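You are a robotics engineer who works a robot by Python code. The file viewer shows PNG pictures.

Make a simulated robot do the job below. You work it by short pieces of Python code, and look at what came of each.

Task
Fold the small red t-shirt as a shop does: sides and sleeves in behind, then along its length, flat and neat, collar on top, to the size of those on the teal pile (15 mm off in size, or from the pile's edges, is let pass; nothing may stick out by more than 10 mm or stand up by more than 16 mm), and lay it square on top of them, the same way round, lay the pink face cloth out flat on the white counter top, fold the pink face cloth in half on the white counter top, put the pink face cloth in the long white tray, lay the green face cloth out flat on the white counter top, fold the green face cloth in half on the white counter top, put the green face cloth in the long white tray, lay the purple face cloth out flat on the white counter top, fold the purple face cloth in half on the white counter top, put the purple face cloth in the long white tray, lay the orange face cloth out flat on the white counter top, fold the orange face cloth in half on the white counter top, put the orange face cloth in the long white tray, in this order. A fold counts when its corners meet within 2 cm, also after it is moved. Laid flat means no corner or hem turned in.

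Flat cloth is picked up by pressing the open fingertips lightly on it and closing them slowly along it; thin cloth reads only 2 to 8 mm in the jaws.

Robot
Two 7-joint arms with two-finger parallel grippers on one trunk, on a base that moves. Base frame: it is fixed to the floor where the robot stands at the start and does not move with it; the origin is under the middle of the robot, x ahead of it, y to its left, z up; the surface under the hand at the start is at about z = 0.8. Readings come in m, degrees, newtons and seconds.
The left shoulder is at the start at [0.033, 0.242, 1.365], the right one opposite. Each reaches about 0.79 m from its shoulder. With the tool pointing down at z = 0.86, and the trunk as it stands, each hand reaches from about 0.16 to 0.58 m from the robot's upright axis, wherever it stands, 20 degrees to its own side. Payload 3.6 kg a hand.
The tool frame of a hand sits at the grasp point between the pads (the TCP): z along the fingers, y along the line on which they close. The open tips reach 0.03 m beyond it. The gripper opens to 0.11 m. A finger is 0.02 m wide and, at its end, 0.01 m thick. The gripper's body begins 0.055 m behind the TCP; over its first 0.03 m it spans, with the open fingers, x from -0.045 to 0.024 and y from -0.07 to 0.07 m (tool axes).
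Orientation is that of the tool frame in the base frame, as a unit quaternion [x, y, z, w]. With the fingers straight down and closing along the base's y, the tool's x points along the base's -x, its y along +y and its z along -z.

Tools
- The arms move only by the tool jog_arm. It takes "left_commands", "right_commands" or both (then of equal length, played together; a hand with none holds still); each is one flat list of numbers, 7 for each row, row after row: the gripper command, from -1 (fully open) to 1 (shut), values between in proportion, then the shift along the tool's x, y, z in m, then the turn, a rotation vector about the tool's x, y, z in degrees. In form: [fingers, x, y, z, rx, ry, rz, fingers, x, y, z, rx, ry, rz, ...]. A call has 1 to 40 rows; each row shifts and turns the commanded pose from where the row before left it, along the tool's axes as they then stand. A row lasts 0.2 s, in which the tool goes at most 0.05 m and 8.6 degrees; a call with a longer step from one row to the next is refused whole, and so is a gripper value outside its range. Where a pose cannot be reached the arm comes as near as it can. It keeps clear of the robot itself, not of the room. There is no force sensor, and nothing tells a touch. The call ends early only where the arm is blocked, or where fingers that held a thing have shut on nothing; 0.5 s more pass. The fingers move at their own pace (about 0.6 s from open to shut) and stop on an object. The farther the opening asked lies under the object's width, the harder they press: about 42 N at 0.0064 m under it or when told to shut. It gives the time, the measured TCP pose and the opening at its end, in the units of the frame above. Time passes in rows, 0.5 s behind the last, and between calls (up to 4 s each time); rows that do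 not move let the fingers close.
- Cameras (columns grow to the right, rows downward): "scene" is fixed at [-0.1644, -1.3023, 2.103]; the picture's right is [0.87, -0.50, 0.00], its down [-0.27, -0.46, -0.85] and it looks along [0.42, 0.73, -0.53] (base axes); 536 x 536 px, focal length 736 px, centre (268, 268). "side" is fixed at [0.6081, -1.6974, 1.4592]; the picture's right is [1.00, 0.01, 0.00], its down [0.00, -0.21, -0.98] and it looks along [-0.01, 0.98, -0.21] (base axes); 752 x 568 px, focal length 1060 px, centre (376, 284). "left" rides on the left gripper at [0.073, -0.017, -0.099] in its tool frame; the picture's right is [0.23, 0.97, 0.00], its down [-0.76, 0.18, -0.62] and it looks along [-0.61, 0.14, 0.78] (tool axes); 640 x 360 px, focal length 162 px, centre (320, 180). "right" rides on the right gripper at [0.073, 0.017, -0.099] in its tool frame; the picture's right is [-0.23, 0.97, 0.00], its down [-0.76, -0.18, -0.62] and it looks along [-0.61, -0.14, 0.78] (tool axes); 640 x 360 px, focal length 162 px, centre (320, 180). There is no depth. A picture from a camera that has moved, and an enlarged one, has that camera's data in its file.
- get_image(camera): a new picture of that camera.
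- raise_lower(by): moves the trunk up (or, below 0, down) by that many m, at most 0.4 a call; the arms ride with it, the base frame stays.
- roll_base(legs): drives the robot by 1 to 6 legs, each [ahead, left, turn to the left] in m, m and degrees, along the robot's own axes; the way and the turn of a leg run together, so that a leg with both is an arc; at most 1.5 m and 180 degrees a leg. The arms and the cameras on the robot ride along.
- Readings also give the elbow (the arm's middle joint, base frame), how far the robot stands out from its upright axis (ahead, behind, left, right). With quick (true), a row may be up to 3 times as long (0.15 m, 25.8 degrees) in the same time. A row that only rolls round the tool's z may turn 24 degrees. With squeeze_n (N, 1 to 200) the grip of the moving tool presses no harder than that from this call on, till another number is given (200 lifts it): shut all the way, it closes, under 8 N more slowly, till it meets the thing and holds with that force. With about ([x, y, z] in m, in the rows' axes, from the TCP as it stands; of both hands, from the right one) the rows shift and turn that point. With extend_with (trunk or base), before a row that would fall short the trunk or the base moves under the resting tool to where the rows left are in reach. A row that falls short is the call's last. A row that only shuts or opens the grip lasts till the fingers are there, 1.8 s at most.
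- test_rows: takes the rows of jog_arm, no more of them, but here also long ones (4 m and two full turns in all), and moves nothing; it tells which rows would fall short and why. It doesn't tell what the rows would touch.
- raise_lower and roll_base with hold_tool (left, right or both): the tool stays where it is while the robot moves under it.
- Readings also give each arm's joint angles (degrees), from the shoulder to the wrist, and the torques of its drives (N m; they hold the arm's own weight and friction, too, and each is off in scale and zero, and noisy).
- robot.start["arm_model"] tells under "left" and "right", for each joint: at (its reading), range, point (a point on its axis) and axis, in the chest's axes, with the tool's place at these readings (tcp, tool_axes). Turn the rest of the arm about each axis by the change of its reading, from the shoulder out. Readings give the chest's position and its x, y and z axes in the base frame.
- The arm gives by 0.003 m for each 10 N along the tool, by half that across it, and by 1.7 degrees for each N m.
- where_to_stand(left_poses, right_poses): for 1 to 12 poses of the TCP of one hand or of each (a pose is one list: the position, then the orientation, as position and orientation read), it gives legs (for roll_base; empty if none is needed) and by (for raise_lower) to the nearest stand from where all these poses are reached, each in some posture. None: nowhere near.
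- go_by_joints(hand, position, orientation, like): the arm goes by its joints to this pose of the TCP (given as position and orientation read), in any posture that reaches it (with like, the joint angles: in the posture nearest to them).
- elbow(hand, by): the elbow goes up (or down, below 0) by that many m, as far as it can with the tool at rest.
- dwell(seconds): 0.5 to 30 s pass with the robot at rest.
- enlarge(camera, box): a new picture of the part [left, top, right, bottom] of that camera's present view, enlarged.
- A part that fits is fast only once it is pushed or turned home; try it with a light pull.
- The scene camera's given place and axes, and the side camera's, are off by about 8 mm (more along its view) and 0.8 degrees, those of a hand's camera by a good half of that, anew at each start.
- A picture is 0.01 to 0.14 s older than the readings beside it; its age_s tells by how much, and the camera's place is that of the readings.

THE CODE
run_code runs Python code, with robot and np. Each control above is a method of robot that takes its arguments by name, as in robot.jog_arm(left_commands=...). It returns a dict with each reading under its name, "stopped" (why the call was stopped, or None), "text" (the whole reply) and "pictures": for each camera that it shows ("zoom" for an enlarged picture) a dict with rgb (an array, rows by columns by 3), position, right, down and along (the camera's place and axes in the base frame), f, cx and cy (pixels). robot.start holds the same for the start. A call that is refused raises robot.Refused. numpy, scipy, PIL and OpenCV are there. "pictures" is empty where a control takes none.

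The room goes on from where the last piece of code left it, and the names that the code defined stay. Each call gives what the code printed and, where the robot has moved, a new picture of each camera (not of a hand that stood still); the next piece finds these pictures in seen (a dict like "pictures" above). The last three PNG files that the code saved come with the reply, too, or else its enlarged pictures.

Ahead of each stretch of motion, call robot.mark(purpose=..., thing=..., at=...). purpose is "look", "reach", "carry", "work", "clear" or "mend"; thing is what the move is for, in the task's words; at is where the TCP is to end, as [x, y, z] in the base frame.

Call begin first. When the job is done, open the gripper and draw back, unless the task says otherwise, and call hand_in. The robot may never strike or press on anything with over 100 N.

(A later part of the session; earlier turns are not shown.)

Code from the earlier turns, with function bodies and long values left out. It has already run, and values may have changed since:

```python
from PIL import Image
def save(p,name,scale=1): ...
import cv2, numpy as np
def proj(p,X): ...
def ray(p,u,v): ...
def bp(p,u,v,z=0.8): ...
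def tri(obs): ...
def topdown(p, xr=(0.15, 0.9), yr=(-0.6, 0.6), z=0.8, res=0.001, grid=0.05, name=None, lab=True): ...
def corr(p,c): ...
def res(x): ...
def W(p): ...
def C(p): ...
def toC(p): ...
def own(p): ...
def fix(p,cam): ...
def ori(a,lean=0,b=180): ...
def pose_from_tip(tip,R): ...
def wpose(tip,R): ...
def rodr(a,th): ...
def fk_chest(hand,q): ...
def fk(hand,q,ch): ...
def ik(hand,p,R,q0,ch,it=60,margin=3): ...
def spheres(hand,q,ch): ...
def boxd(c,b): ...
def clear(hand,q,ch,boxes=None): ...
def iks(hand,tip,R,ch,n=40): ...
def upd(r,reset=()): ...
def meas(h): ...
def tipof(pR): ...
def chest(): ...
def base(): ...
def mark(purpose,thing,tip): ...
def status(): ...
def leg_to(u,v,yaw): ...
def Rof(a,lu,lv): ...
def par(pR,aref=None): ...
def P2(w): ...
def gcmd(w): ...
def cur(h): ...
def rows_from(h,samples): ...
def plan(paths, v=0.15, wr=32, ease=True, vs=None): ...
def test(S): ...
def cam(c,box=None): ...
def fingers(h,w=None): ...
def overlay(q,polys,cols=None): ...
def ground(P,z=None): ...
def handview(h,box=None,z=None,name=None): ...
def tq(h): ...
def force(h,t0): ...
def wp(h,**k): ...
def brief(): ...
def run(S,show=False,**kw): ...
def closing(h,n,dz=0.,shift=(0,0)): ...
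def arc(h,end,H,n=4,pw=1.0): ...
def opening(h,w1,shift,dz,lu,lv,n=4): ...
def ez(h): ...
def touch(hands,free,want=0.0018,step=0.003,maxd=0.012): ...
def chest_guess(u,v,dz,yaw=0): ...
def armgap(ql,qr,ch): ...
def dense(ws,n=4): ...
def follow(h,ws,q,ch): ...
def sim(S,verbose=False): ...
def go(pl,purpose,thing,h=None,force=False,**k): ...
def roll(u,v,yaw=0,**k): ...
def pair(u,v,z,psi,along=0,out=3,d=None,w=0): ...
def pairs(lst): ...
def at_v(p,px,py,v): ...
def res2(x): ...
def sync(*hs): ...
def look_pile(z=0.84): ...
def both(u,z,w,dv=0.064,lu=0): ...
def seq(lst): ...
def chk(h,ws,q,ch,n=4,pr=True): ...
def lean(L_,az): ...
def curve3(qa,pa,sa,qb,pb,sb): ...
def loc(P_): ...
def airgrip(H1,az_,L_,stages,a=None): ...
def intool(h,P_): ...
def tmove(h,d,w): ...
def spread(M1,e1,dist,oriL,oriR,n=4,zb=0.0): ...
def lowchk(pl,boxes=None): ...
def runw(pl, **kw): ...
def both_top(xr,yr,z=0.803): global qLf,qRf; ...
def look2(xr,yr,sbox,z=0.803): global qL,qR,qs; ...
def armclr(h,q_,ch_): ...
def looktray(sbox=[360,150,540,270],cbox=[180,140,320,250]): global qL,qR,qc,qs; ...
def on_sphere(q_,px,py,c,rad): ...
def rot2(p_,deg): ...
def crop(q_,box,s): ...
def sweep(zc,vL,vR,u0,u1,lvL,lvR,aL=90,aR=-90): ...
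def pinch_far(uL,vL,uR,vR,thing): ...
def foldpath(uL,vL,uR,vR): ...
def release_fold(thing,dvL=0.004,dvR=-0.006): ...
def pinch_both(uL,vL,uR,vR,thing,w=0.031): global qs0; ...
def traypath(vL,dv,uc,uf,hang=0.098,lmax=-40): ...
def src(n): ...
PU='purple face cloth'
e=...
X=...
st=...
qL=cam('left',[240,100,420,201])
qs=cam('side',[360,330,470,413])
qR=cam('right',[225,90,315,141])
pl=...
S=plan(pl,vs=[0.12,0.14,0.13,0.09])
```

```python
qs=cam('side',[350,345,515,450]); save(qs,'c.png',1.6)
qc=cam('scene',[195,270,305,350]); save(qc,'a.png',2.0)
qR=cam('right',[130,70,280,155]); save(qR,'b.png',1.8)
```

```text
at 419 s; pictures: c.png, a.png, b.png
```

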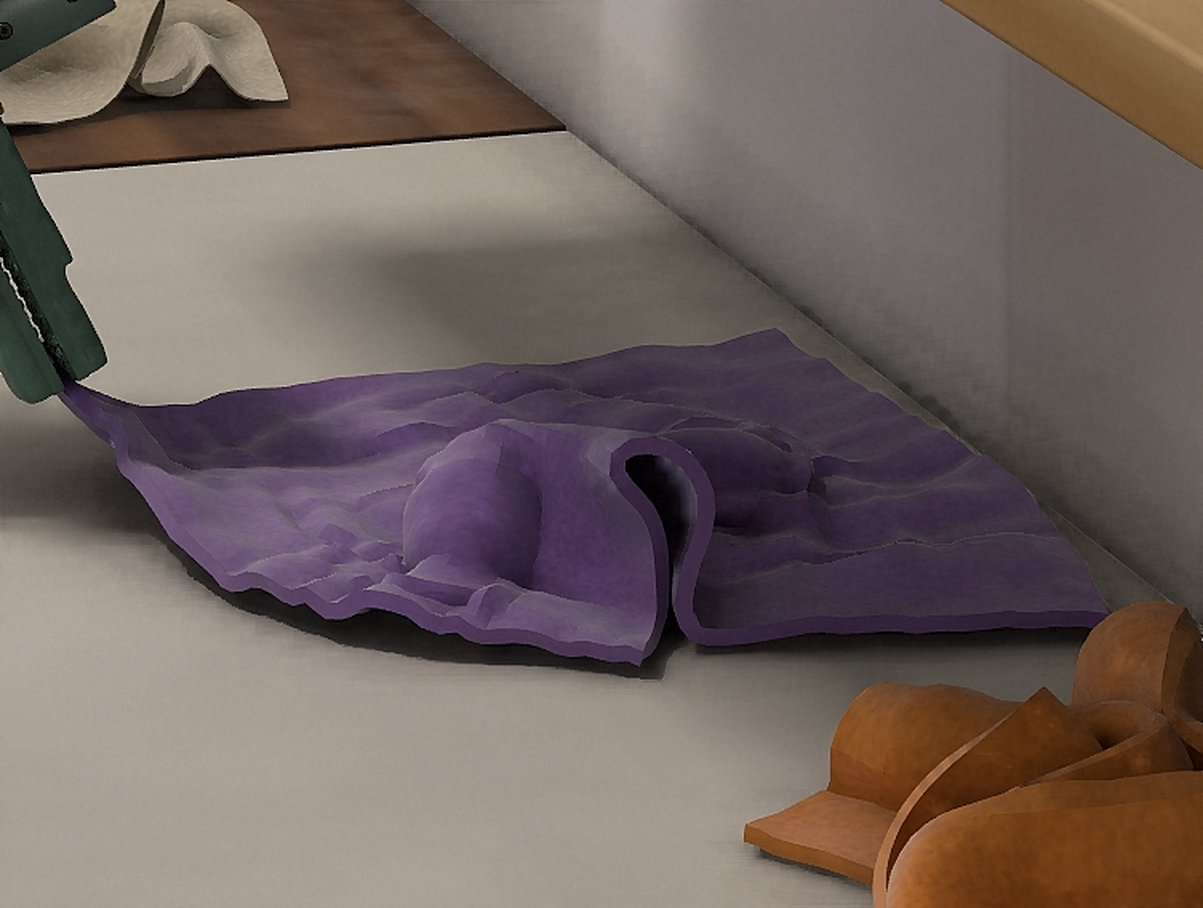

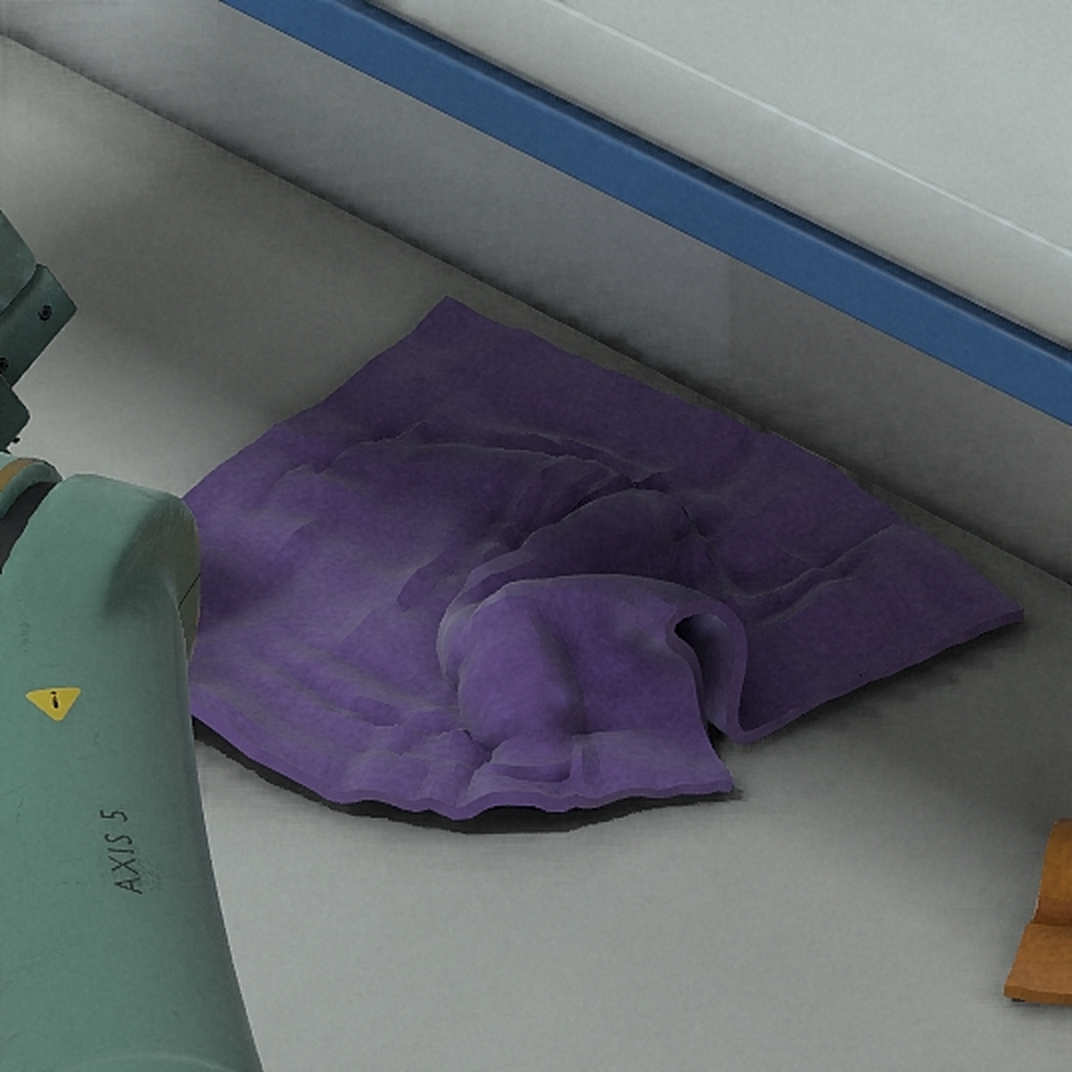

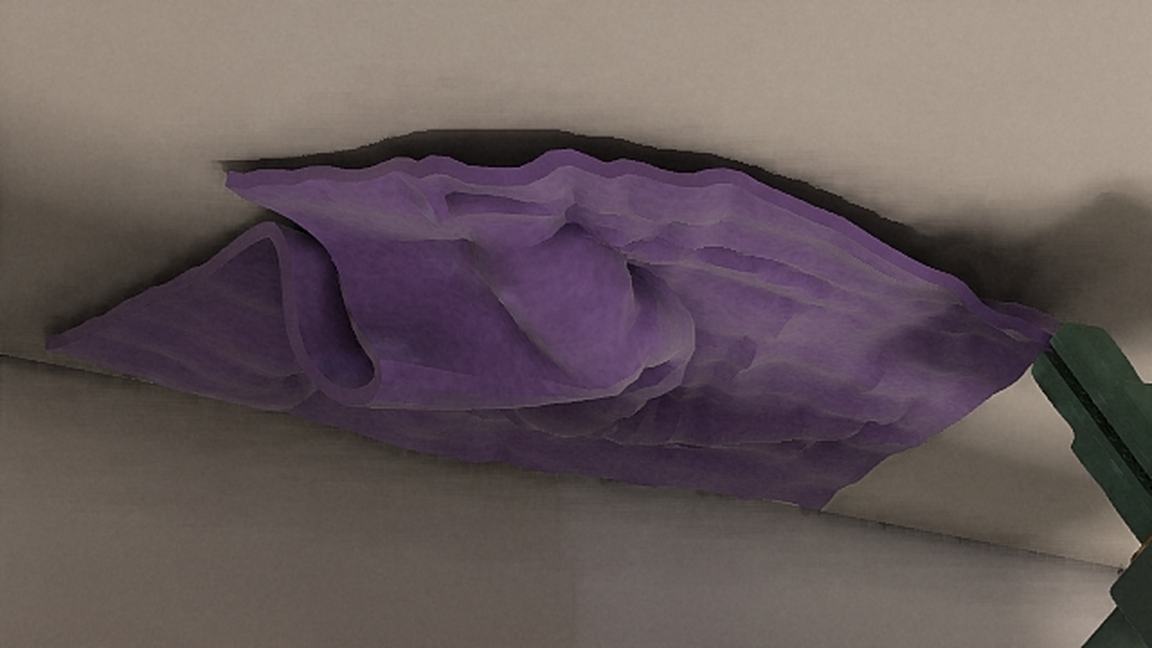

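```python
pl={'left':[[0.575,0.155,0.832,90,-23,12,0],[0.520,0.210,0.833,93,-20,12,0],[0.475,0.255,0.830,96,-17,12,0]],
    'right':[[0.425,-0.045,0.975,-100,-17,-33,0.038],[0.480,-0.010,0.925,-85,-15,-17,0.037],[0.525,0.030,0.872,-72,-13,-6,0.036]]}
S=plan(pl,v=0.10,wr=30); sim(S); r=test(S); lowchk(pl)
mark('work',PU,pl['left'][-1][:3]); run(S)
look2((0.42,0.80),(-0.08,0.34),[270,340,470,450])
```

```text
sim left 13 rows; end q [ 53.  40. -62. 108.  77. -92.   1.] min clr 0.043@0 max err 0.0000@0
 sim right 13 rows; end q [  82.   25.  -87.   90. -141.   90.  112.] min clr 0.041@12 max err 0.0000@0
 gap 0.167@12
 test: every row is in reach
left low clr {'pile': 0.259, 'orange': 0.261}
right low clr {'pile': 0.133, 'orange': 0.197}
t 421.6 | l tip [0.4756 0.2546 0.83  ] err [ 0.6 -0.4  0. ] w 0.0025 F [ 7.  -5.7 -5.8] | r tip [0.5256 0.03   0.8708] err [ 0.6  0.  -1.2] w 0.0364 F [-0.2  0.4 -0.1]
at 422 s; pictures: scene, right, left, side, b.png, c.png, a.png
```

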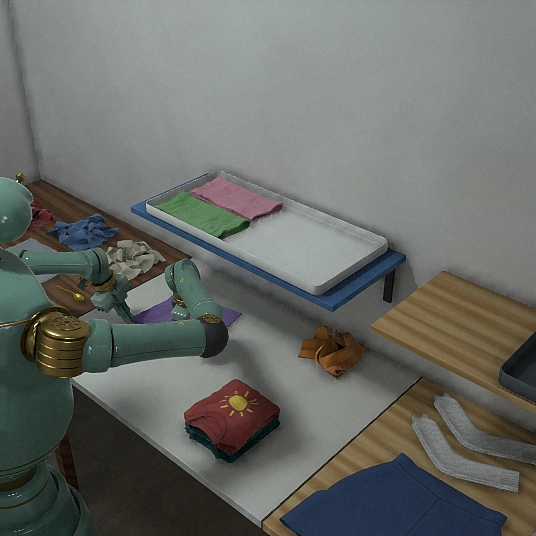

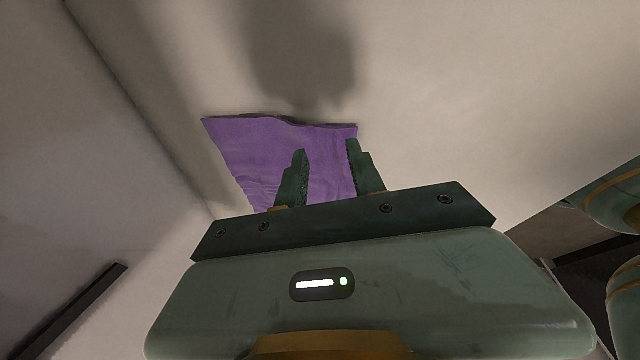

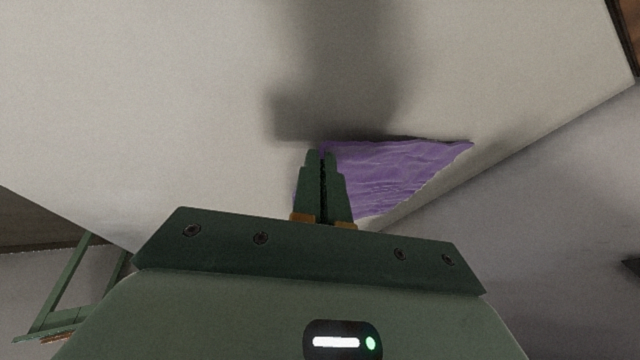

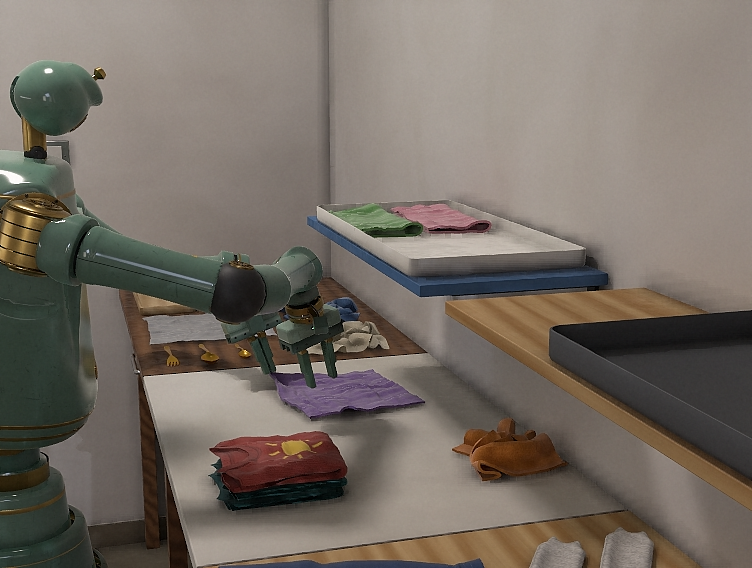

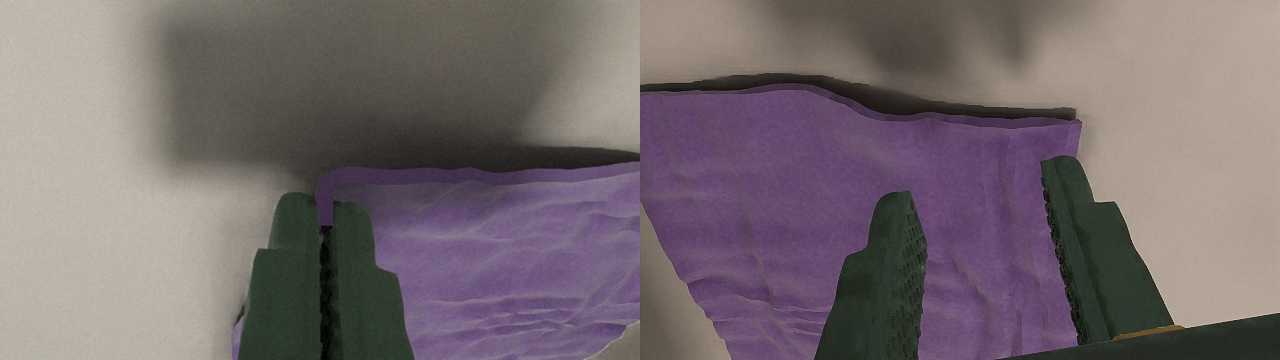

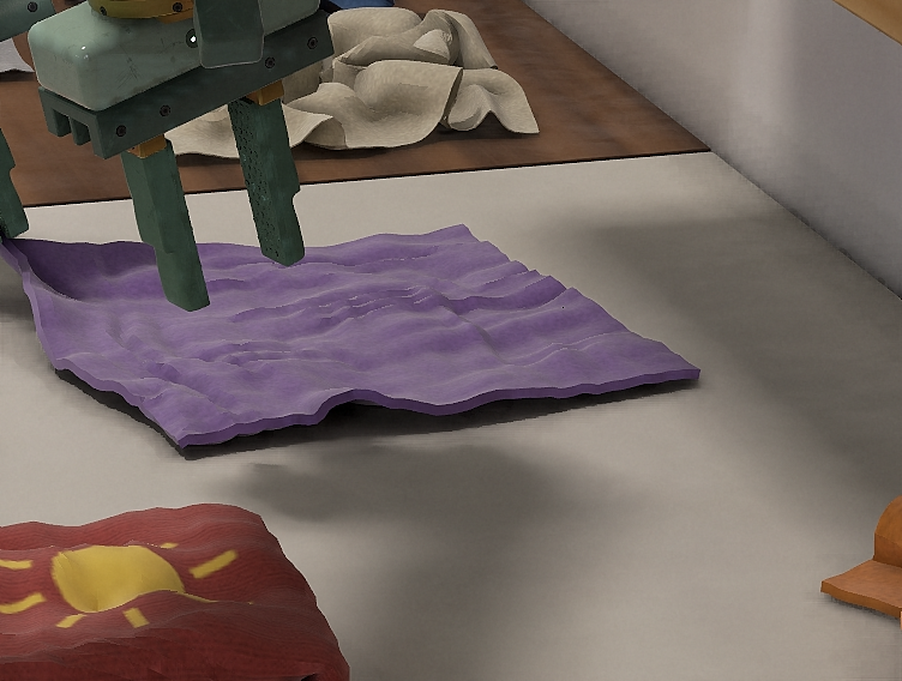

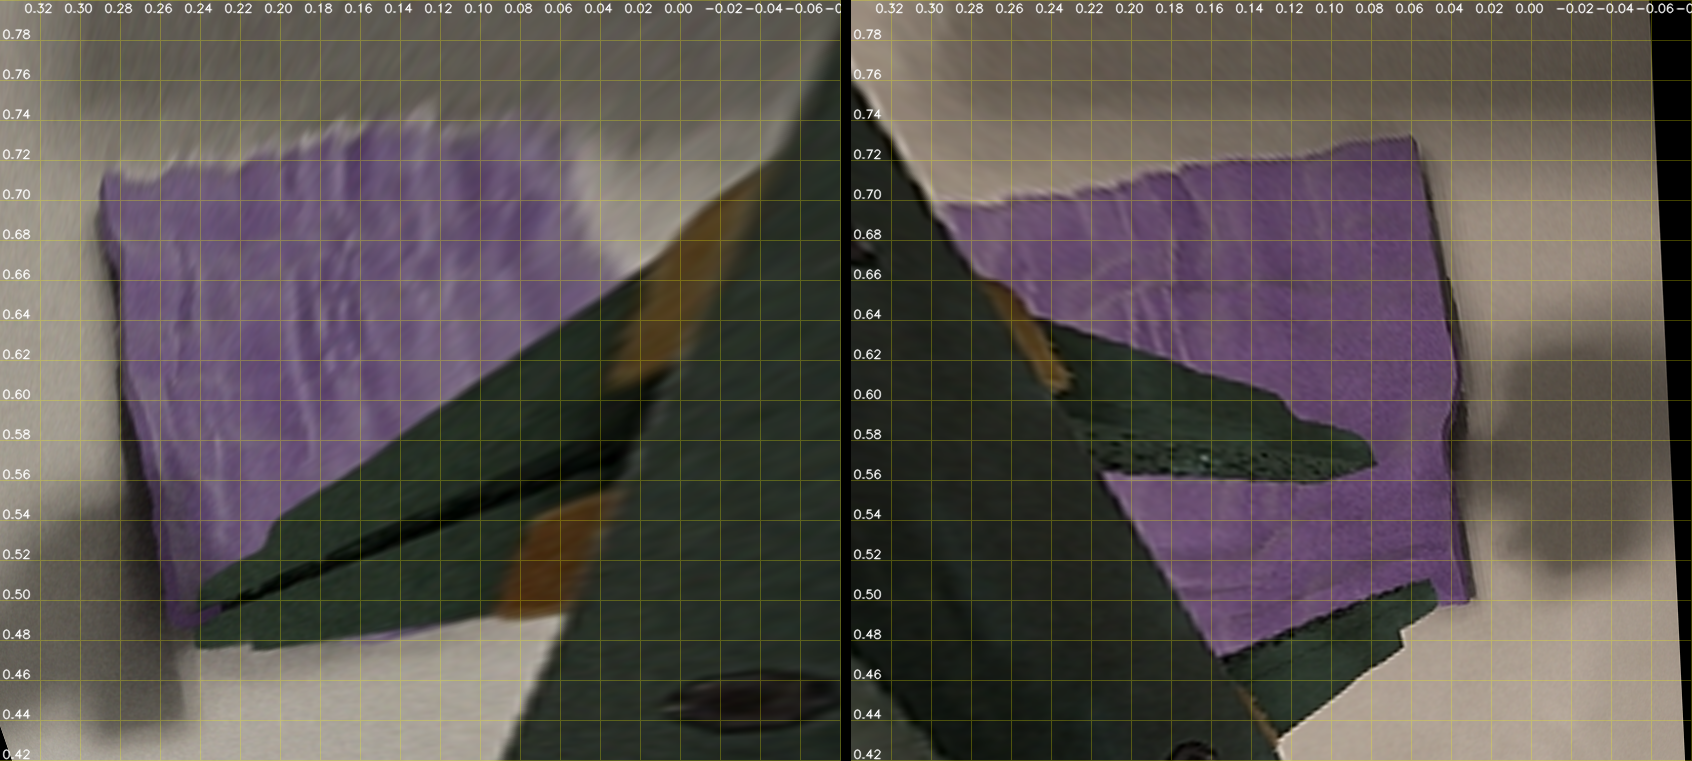

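```python
B_,e=tri([(qs,181/1.2,441/1.2),(qR,1079-640,123)]); print(B_,e)
print(bp(qR,1079-640,123,0.803),bp(qR,1079-640,123,0.807),at_v(qs,181/1.2,441/1.2,0.03))
for n,t in {'far tip +x':[0.01,-0.0182,0],'near tip +x':[0.01,0.0182,0]}.items():
    P_=tmove('right',t,0)[:3]; print(n,np.round(P_,4),'side',np.round(proj(qs,P_)*1.2),'right',np.round(proj(qR,P_))+[640,0])
print('C',at_v(qs,699/1.2,373/1.2,0.058),bp(qs,699/1.2,373/1.2,0.803),'D',bp(qs,465/1.2,226/1.2,0.805))
```

```text
[0.5016 0.0309 0.804 ] [np.float64(0.0024), np.float64(0.0024)]
[0.4993 0.0322 0.803 ] [0.4995 0.0303 0.807 ] [0.5038 0.03   0.8037]
far tip +x [0.5449 0.0259 0.8762] side [279. 267.] right [909. 189.]
near tip +x [0.5113 0.0151 0.8672] side [206. 302.] right [1034.  161.]
C [0.7392 0.058  0.8017] [0.7379 0.0542 0.803 ] D [0.7018 0.2873 0.805 ]
at 422 s; pictures: none, as the robot has not moved
```

```python
R_=[[0.516,0.042,0.820,-81,-7,-3,0.036],[0.5135,0.0435,0.8005,-82.5,-5,-2,0.036]]
S=plan({'right':R_},vs=[0.07,0.035],wr=32); sim(S); mark('reach',PU,R_[-1][:3]); run(S)
touch(['right'],{'right':-0.0005},want=0.0012,step=0.0025,maxd=0.008)
qR0=cam('right',[220,90,420,200])
run({'right':closing('right',4)},squeeze_n=20)
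qR=cam('right',[220,90,420,200]); Image.fromarray(np.hstack([qR0['rgb'],qR['rgb']])).save('b.png')
qs=cam('side',[270,370,380,440]); save(qs,'c.png',1.3)
```

```text
sim right 9 rows; end q [  76.   17.  -88.   76. -140.   91.  116.] min clr 0.041@0 max err 0.0000@0
 gap 0.152@8
t 423.6 | l tip [0.4757 0.2545 0.83  ] err [ 0.7 -0.5  0. ] w 0.0025 F [ 7.7 -6.  -5.8] | r tip [0.5142 0.0439 0.8003] err [ 0.7  0.4 -0.2] w 0.0364 F [ 0.3 -0.3  1.2]
t 424.0 | l tip [0.4755 0.2545 0.8301] err [ 0.5 -0.5  0.1] w 0.0025 F [ 7.6 -5.7 -5.5] | r tip [0.5146 0.0439 0.7991] err [1.1 0.4 1.1] w 0.0364 F [-3.  -3.5  7.2]
t 432.3 | l tip [0.4755 0.2546 0.8301] err [ 0.5 -0.4  0.1] w 0.0025 F [ 7.8 -6.1 -6.3] | r tip [0.5147 0.0442 0.7991] err [1.2 0.7 1.1] w 0.0043 F [-0.3 -0.7  5.6]
at 432 s; pictures: scene, right, side, b.png, c.png
```

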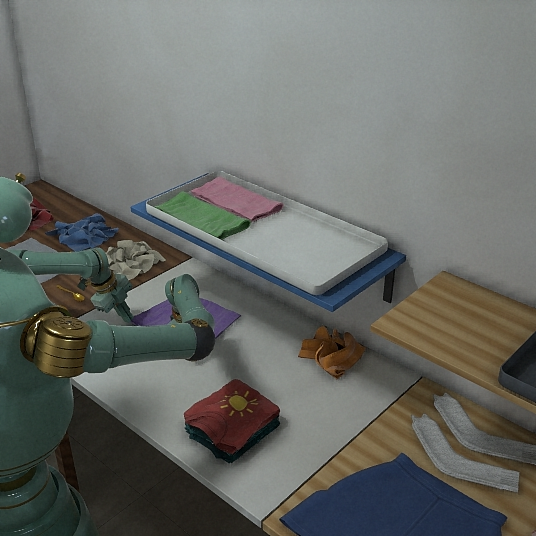

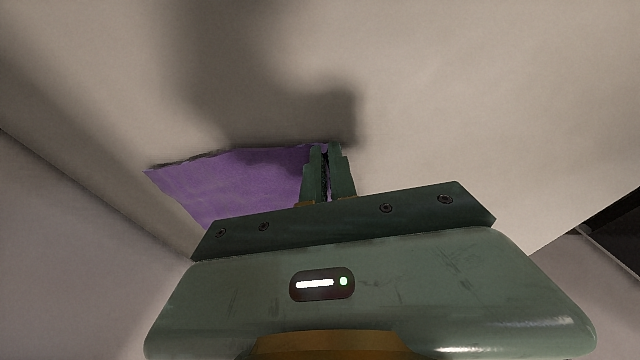

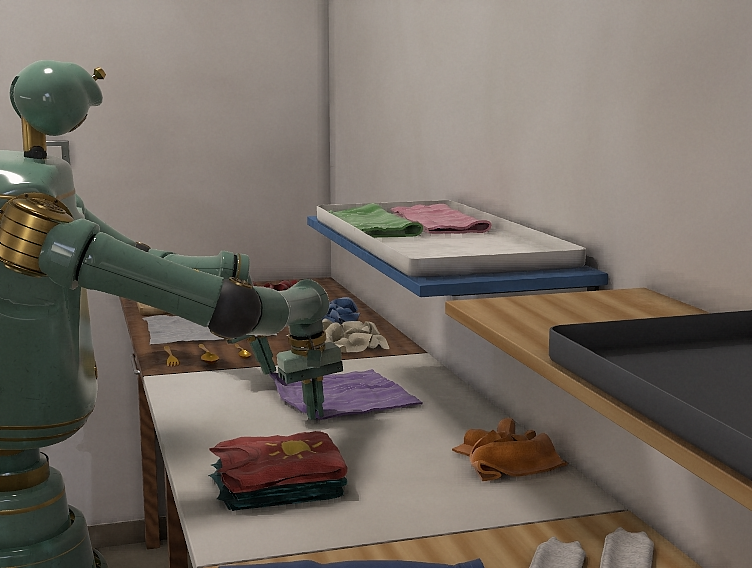

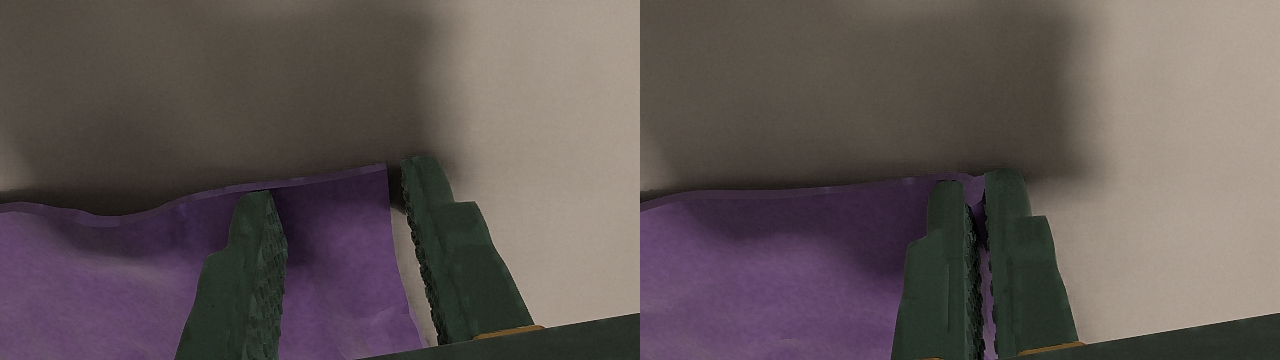

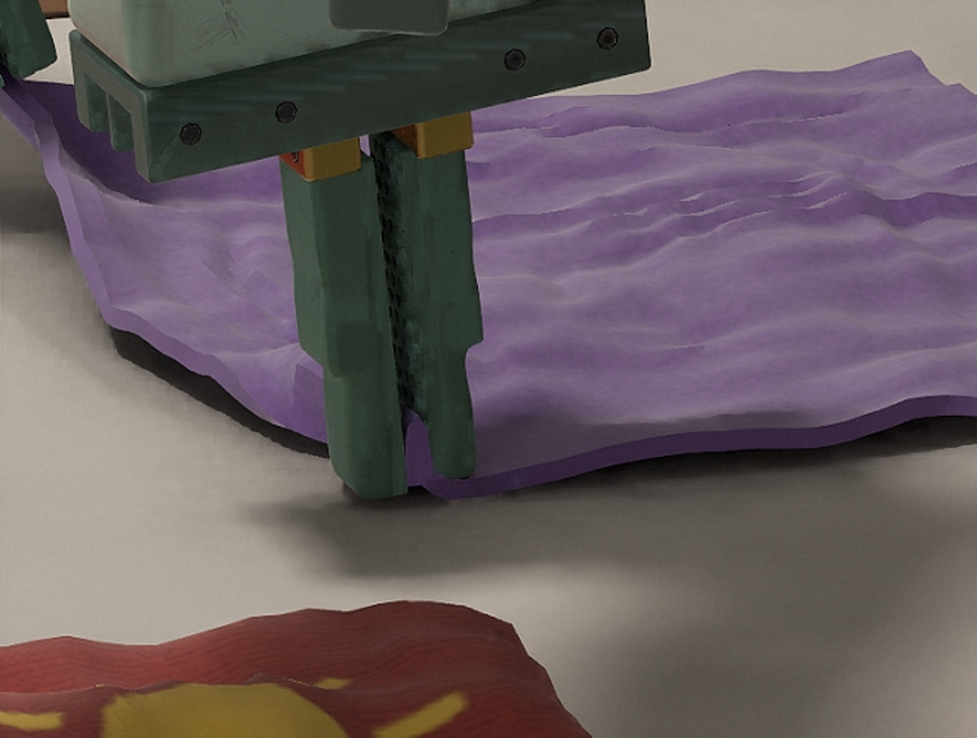

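```python
pl={'left':[[0.462,0.255,0.828,94,-16,10,0],[0.405,0.251,0.820,91,-14,7,0],[0.347,0.246,0.807,90,-12,5,0]],
    'right':[[0.492,0.041,0.811,-85,-7,-2,0],[0.422,0.036,0.814,-89,-9,-2,0],[0.358,0.031,0.804,-90,-8,-2,0]]}
S=plan(pl,vs=[0.06,0.10,0.08],wr=30); sim(S); r=test(S); lowchk(pl)
mark('work',PU,pl['left'][-1][:3]); run(S)
pl={h:[wp(h,d=[-0.005,0,0.001],w=0.014),wp(h,d=[-0.014,0,0.003],w=0.032),wp(h,d=[-0.014,0,0.012],w=0.035),wp(h,d=[-0.006,0,0.026],w=0.036,lu=-8)] for h in ('left','right')}
S=plan(pl,vs=[0.02,0.03,0.04,0.05],wr=30); sim(S)
mark('clear',PU,pl['left'][-1][:3]); run(S,squeeze_n=200)
look2((0.28,0.64),(-0.04,0.32),[180,340,400,450])
```

```text
sim left 12 rows; end q [  48.   43.  -72.  127.   75. -108.   21.] min clr 0.120@0 max err 0.0000@0
 sim right 12 rows; end q [  70.   30.  -94.  117. -159.  101.  148.] min clr 0.066@0 max err 0.0000@0
 gap 0.127@11
 test: every row is in reach
left low clr {'pile': 0.365, 'orange': 0.421}
right low clr {'pile': 0.095, 'orange': 0.19}
t 435.1 | l tip [0.348  0.246  0.8078] err [ 1.  -0.   0.8] w 0.0029 F [ 8.8 -5.7 -0.1] | r tip [0.3587 0.031  0.8037] err [ 0.7  0.  -0.3] w 0.0043 F [ 4.1 -2.2  5.3]
 sim left 8 rows; end q [  53.   43.  -71.  129.   86. -112.   24.] min clr 0.210@7 max err 0.0000@0
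 sim right 8 rows; end q [  73.   30.  -93.  121. -157.  104.  150.] min clr 0.200@7 max err 0.0000@0
 gap 0.126@7
t 437.3 | l tip [0.3414 0.2458 0.8328] err [ 0.4 -0.2 -0.2] w 0.0342 F [ 6.7 -5.7 -2.2] | r tip [0.3525 0.0308 0.8294] err [ 0.5 -0.2 -0.6] w 0.0353 F [ 3.2 -2.7  7.4]
at 437 s; pictures: scene, right, left, side, b.png, c.png, a.png
```

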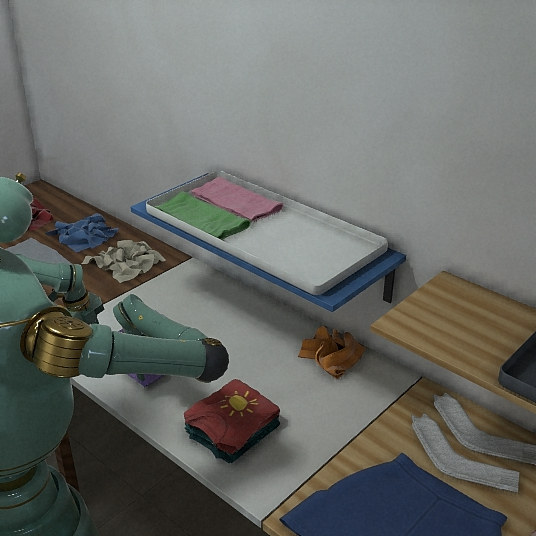

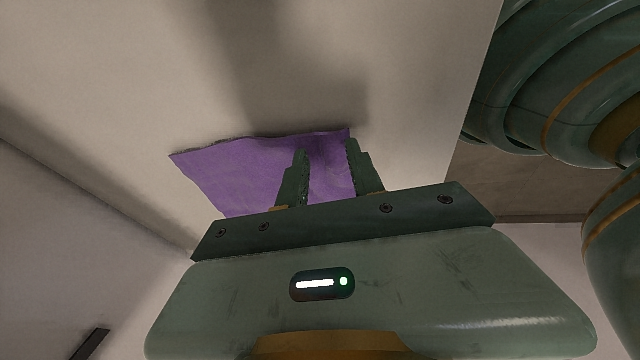

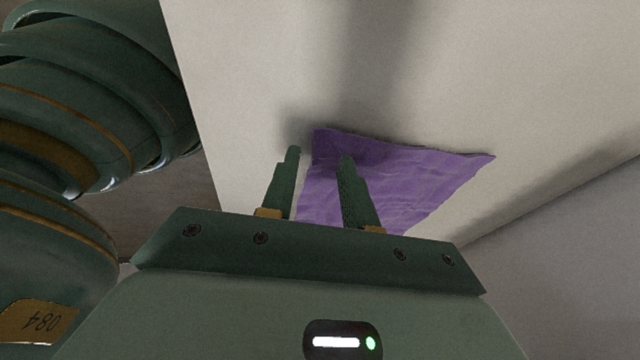

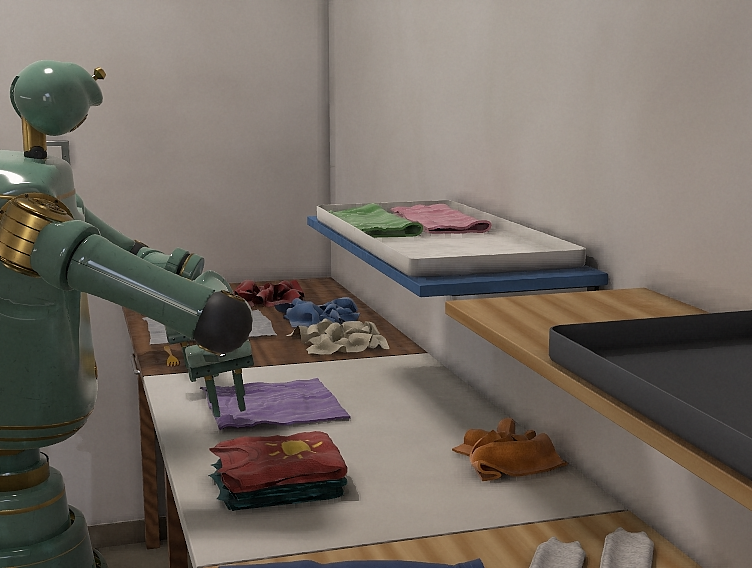

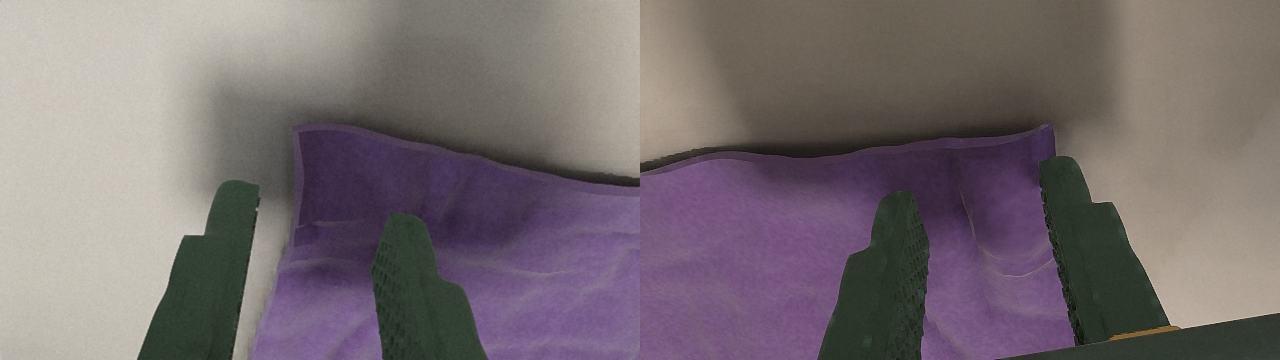

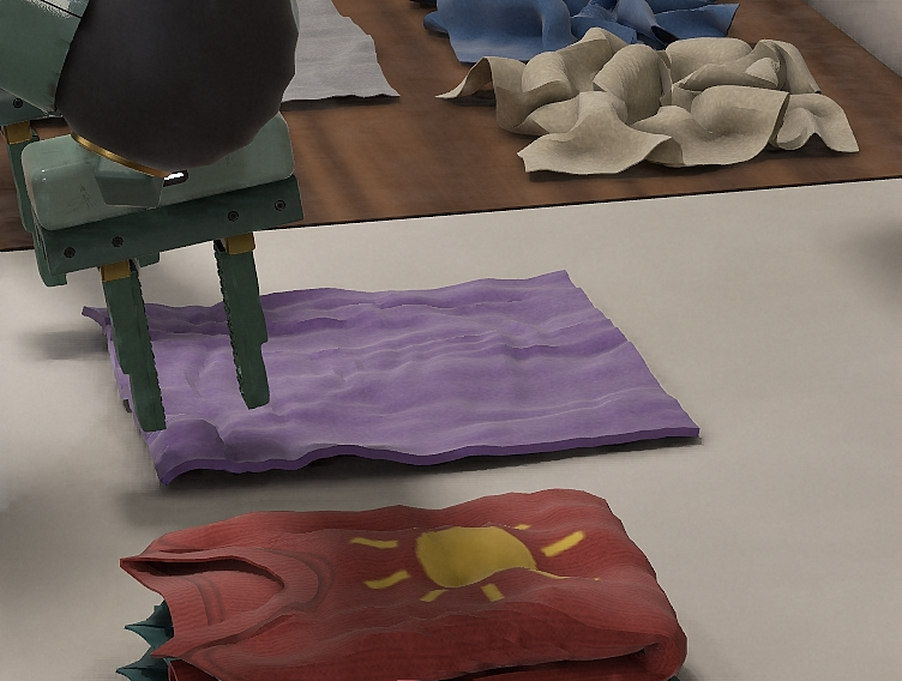

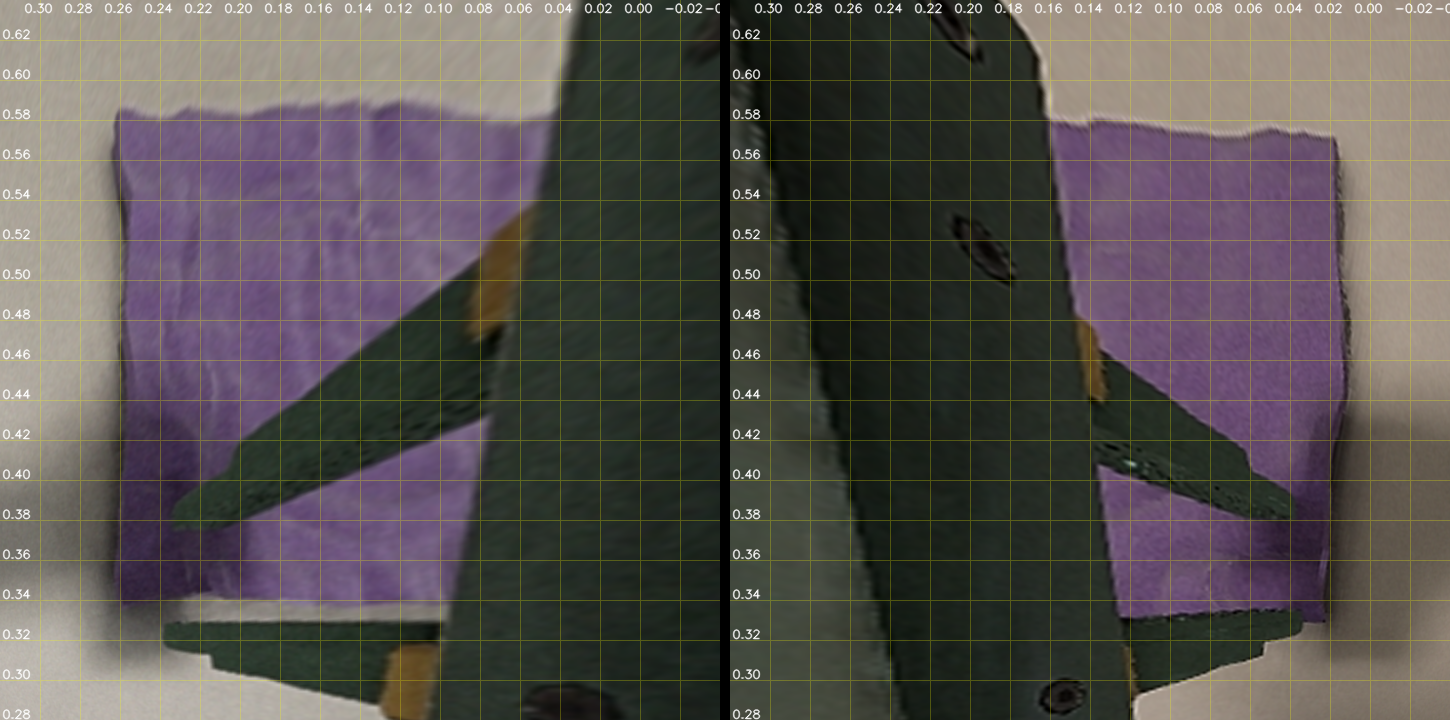

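```python
pl={'left':[[0.44,0.248,0.842,90,-3,3,0.036],[0.530,0.250,0.834,90,2,2,0.036],[0.563,0.250,0.824,90,3,2,0.036]],
    'right':[[0.44,0.030,0.842,-90,-3,-2,0.036],[0.525,0.028,0.834,-90,2,-2,0.036],[0.557,0.027,0.824,-90,3,-2,0.036]]}
S=plan(pl,vs=[0.14,0.14,0.07],wr=30); sim(S); r=test(S)
mark('reach',PU,pl['left'][-1][:3]); run(S)
look2((0.28,0.64),(-0.04,0.32),[180,340,400,450])
```

```text
sim left 11 rows; end q [  70.   15.  -63.   57.   97. -111.  -18.] min clr 0.009@8 max err 0.0000@0
 sim right 11 rows; end q [  80.    9.  -86.   52. -130.   97.  103.] min clr 0.010@8 max err 0.0000@0
 gap 0.121@5
 test: every row is in reach
t 440.0 | l tip [0.5644 0.2501 0.8241] err [1.4 0.1 0.1] w 0.0342 F [ 2.4 -2.4 -8.7] | r tip [0.5578 0.0275 0.8236] err [ 0.8  0.5 -0.4] w 0.0353 F [-1.9 -0.8  0.4]
at 440 s; pictures: scene, right, left, side, b.png, c.png, a.png
```

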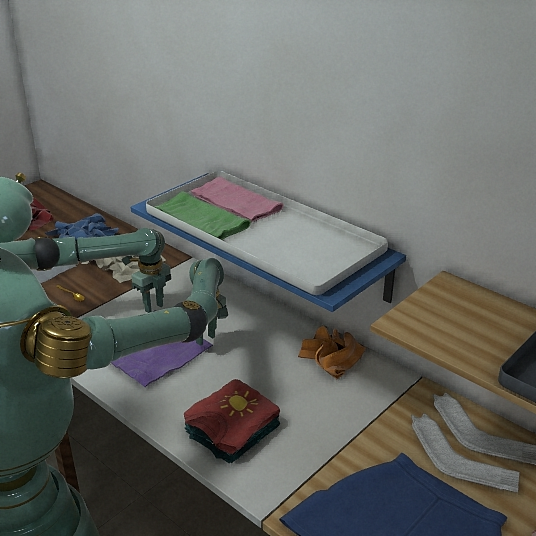

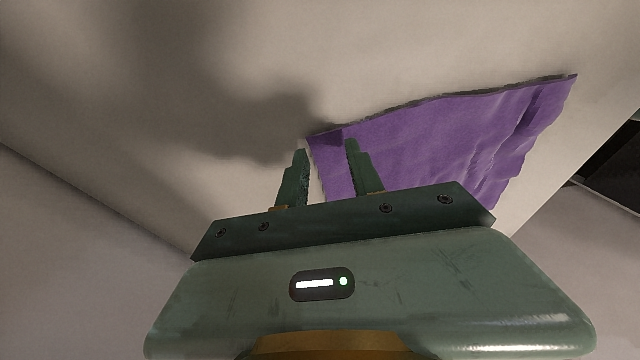

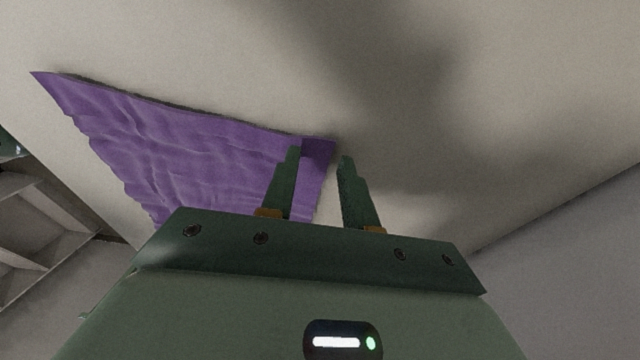

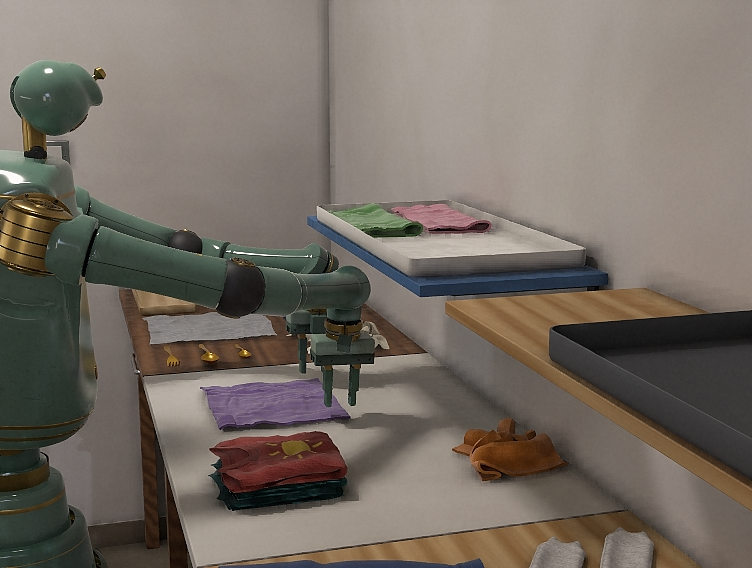

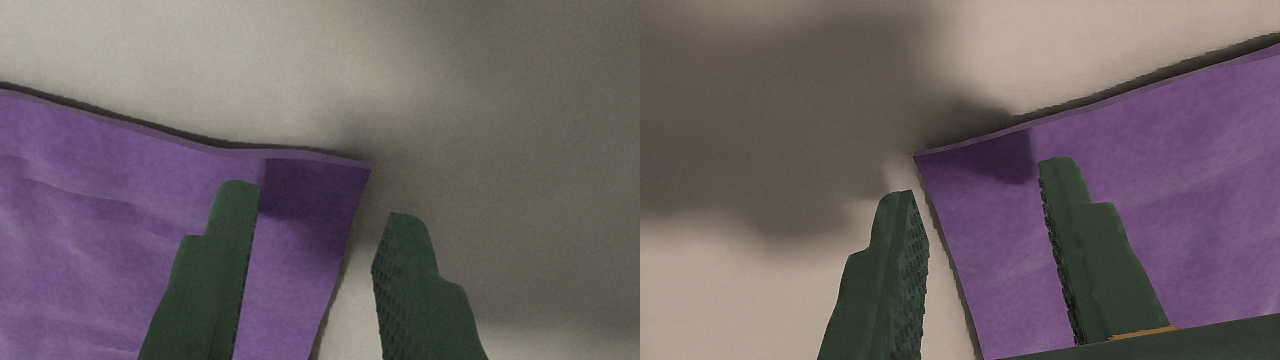

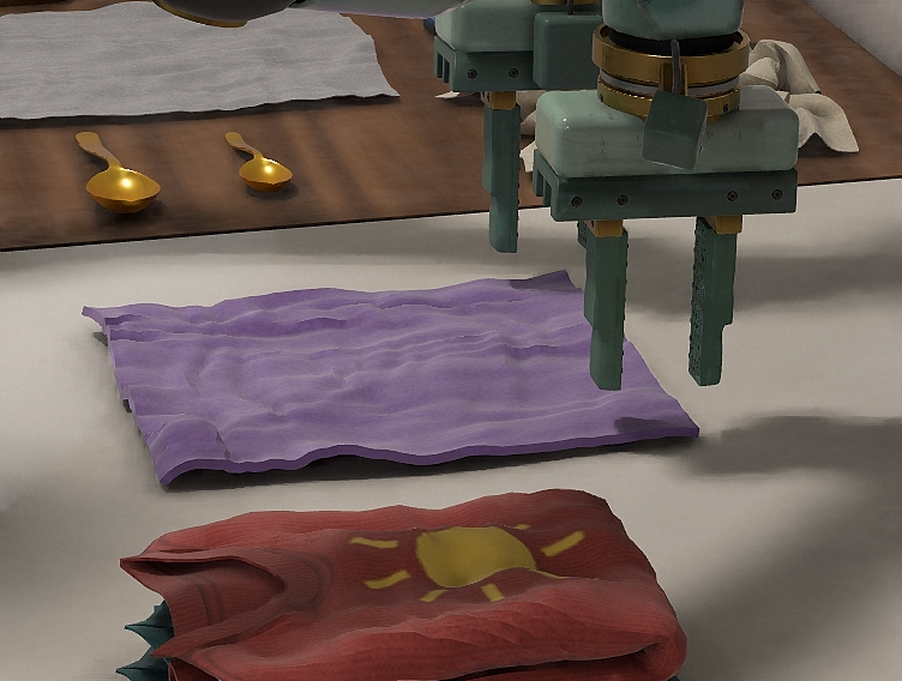

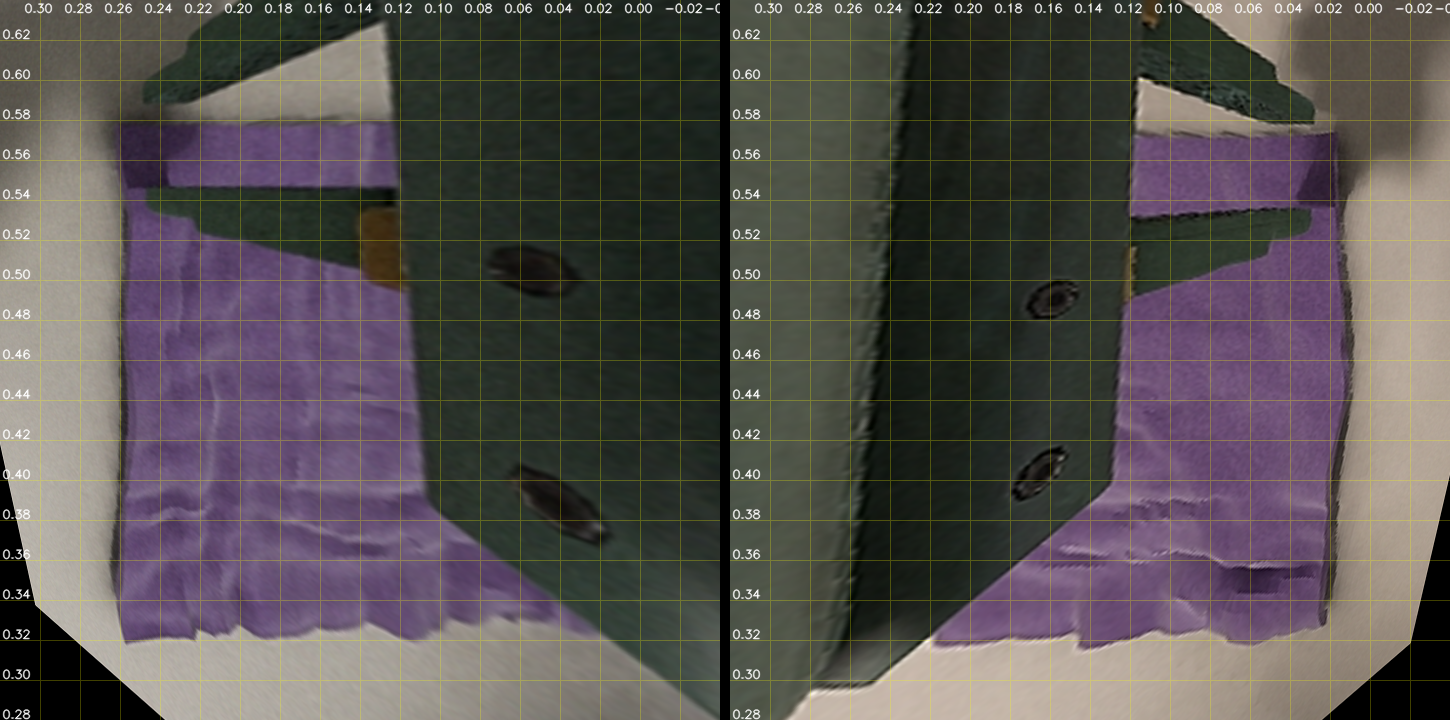

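```python
pinch_far(0.5645,0.2505,0.5605,0.0275,PU)
look2((0.28,0.64),(-0.04,0.32),[280,360,380,435])
```

```text
sim left 5 rows; end q [  70.   12.  -63.   48.   95. -108.  -24.] min clr 0.018@0 max err 0.0000@0
 sim right 5 rows; end q [  78.    5.  -86.   42. -130.   96.   98.] min clr 0.018@0 max err 0.0000@0
 gap 0.123@3
t 441.5 | l tip [0.5652 0.2507 0.8003] err [ 0.7  0.2 -0.2] w 0.0342 F [ 1.4 -2.2 -8.3] | r tip [0.5612 0.0278 0.7998] err [ 0.7  0.3 -0.2] w 0.0349 F [-1.4 -1.2  0.1]
t 442.0 | l tip [0.5654 0.2507 0.7997] err [0.9 0.2 1.7] w 0.0342 F [ 1.2 -1.3 -5.5] | r tip [0.5611 0.0276 0.7988] err [0.6 0.1 1.3] w 0.0349 F [-1.7 -1.3  2.7]
t 449.8 | l tip [0.5648 0.2501 0.8   ] err [ 0.3 -0.4  2. ] w 0.0029 F [ 0.5 -2.6 -2.6] | r tip [0.5611 0.0282 0.7994] err [0.6 0.7 1.9] w 0.0043 F [-2.1  1.8  3.9]
at 450 s; pictures: scene, right, left, side, b.png, c.png, a.png
```

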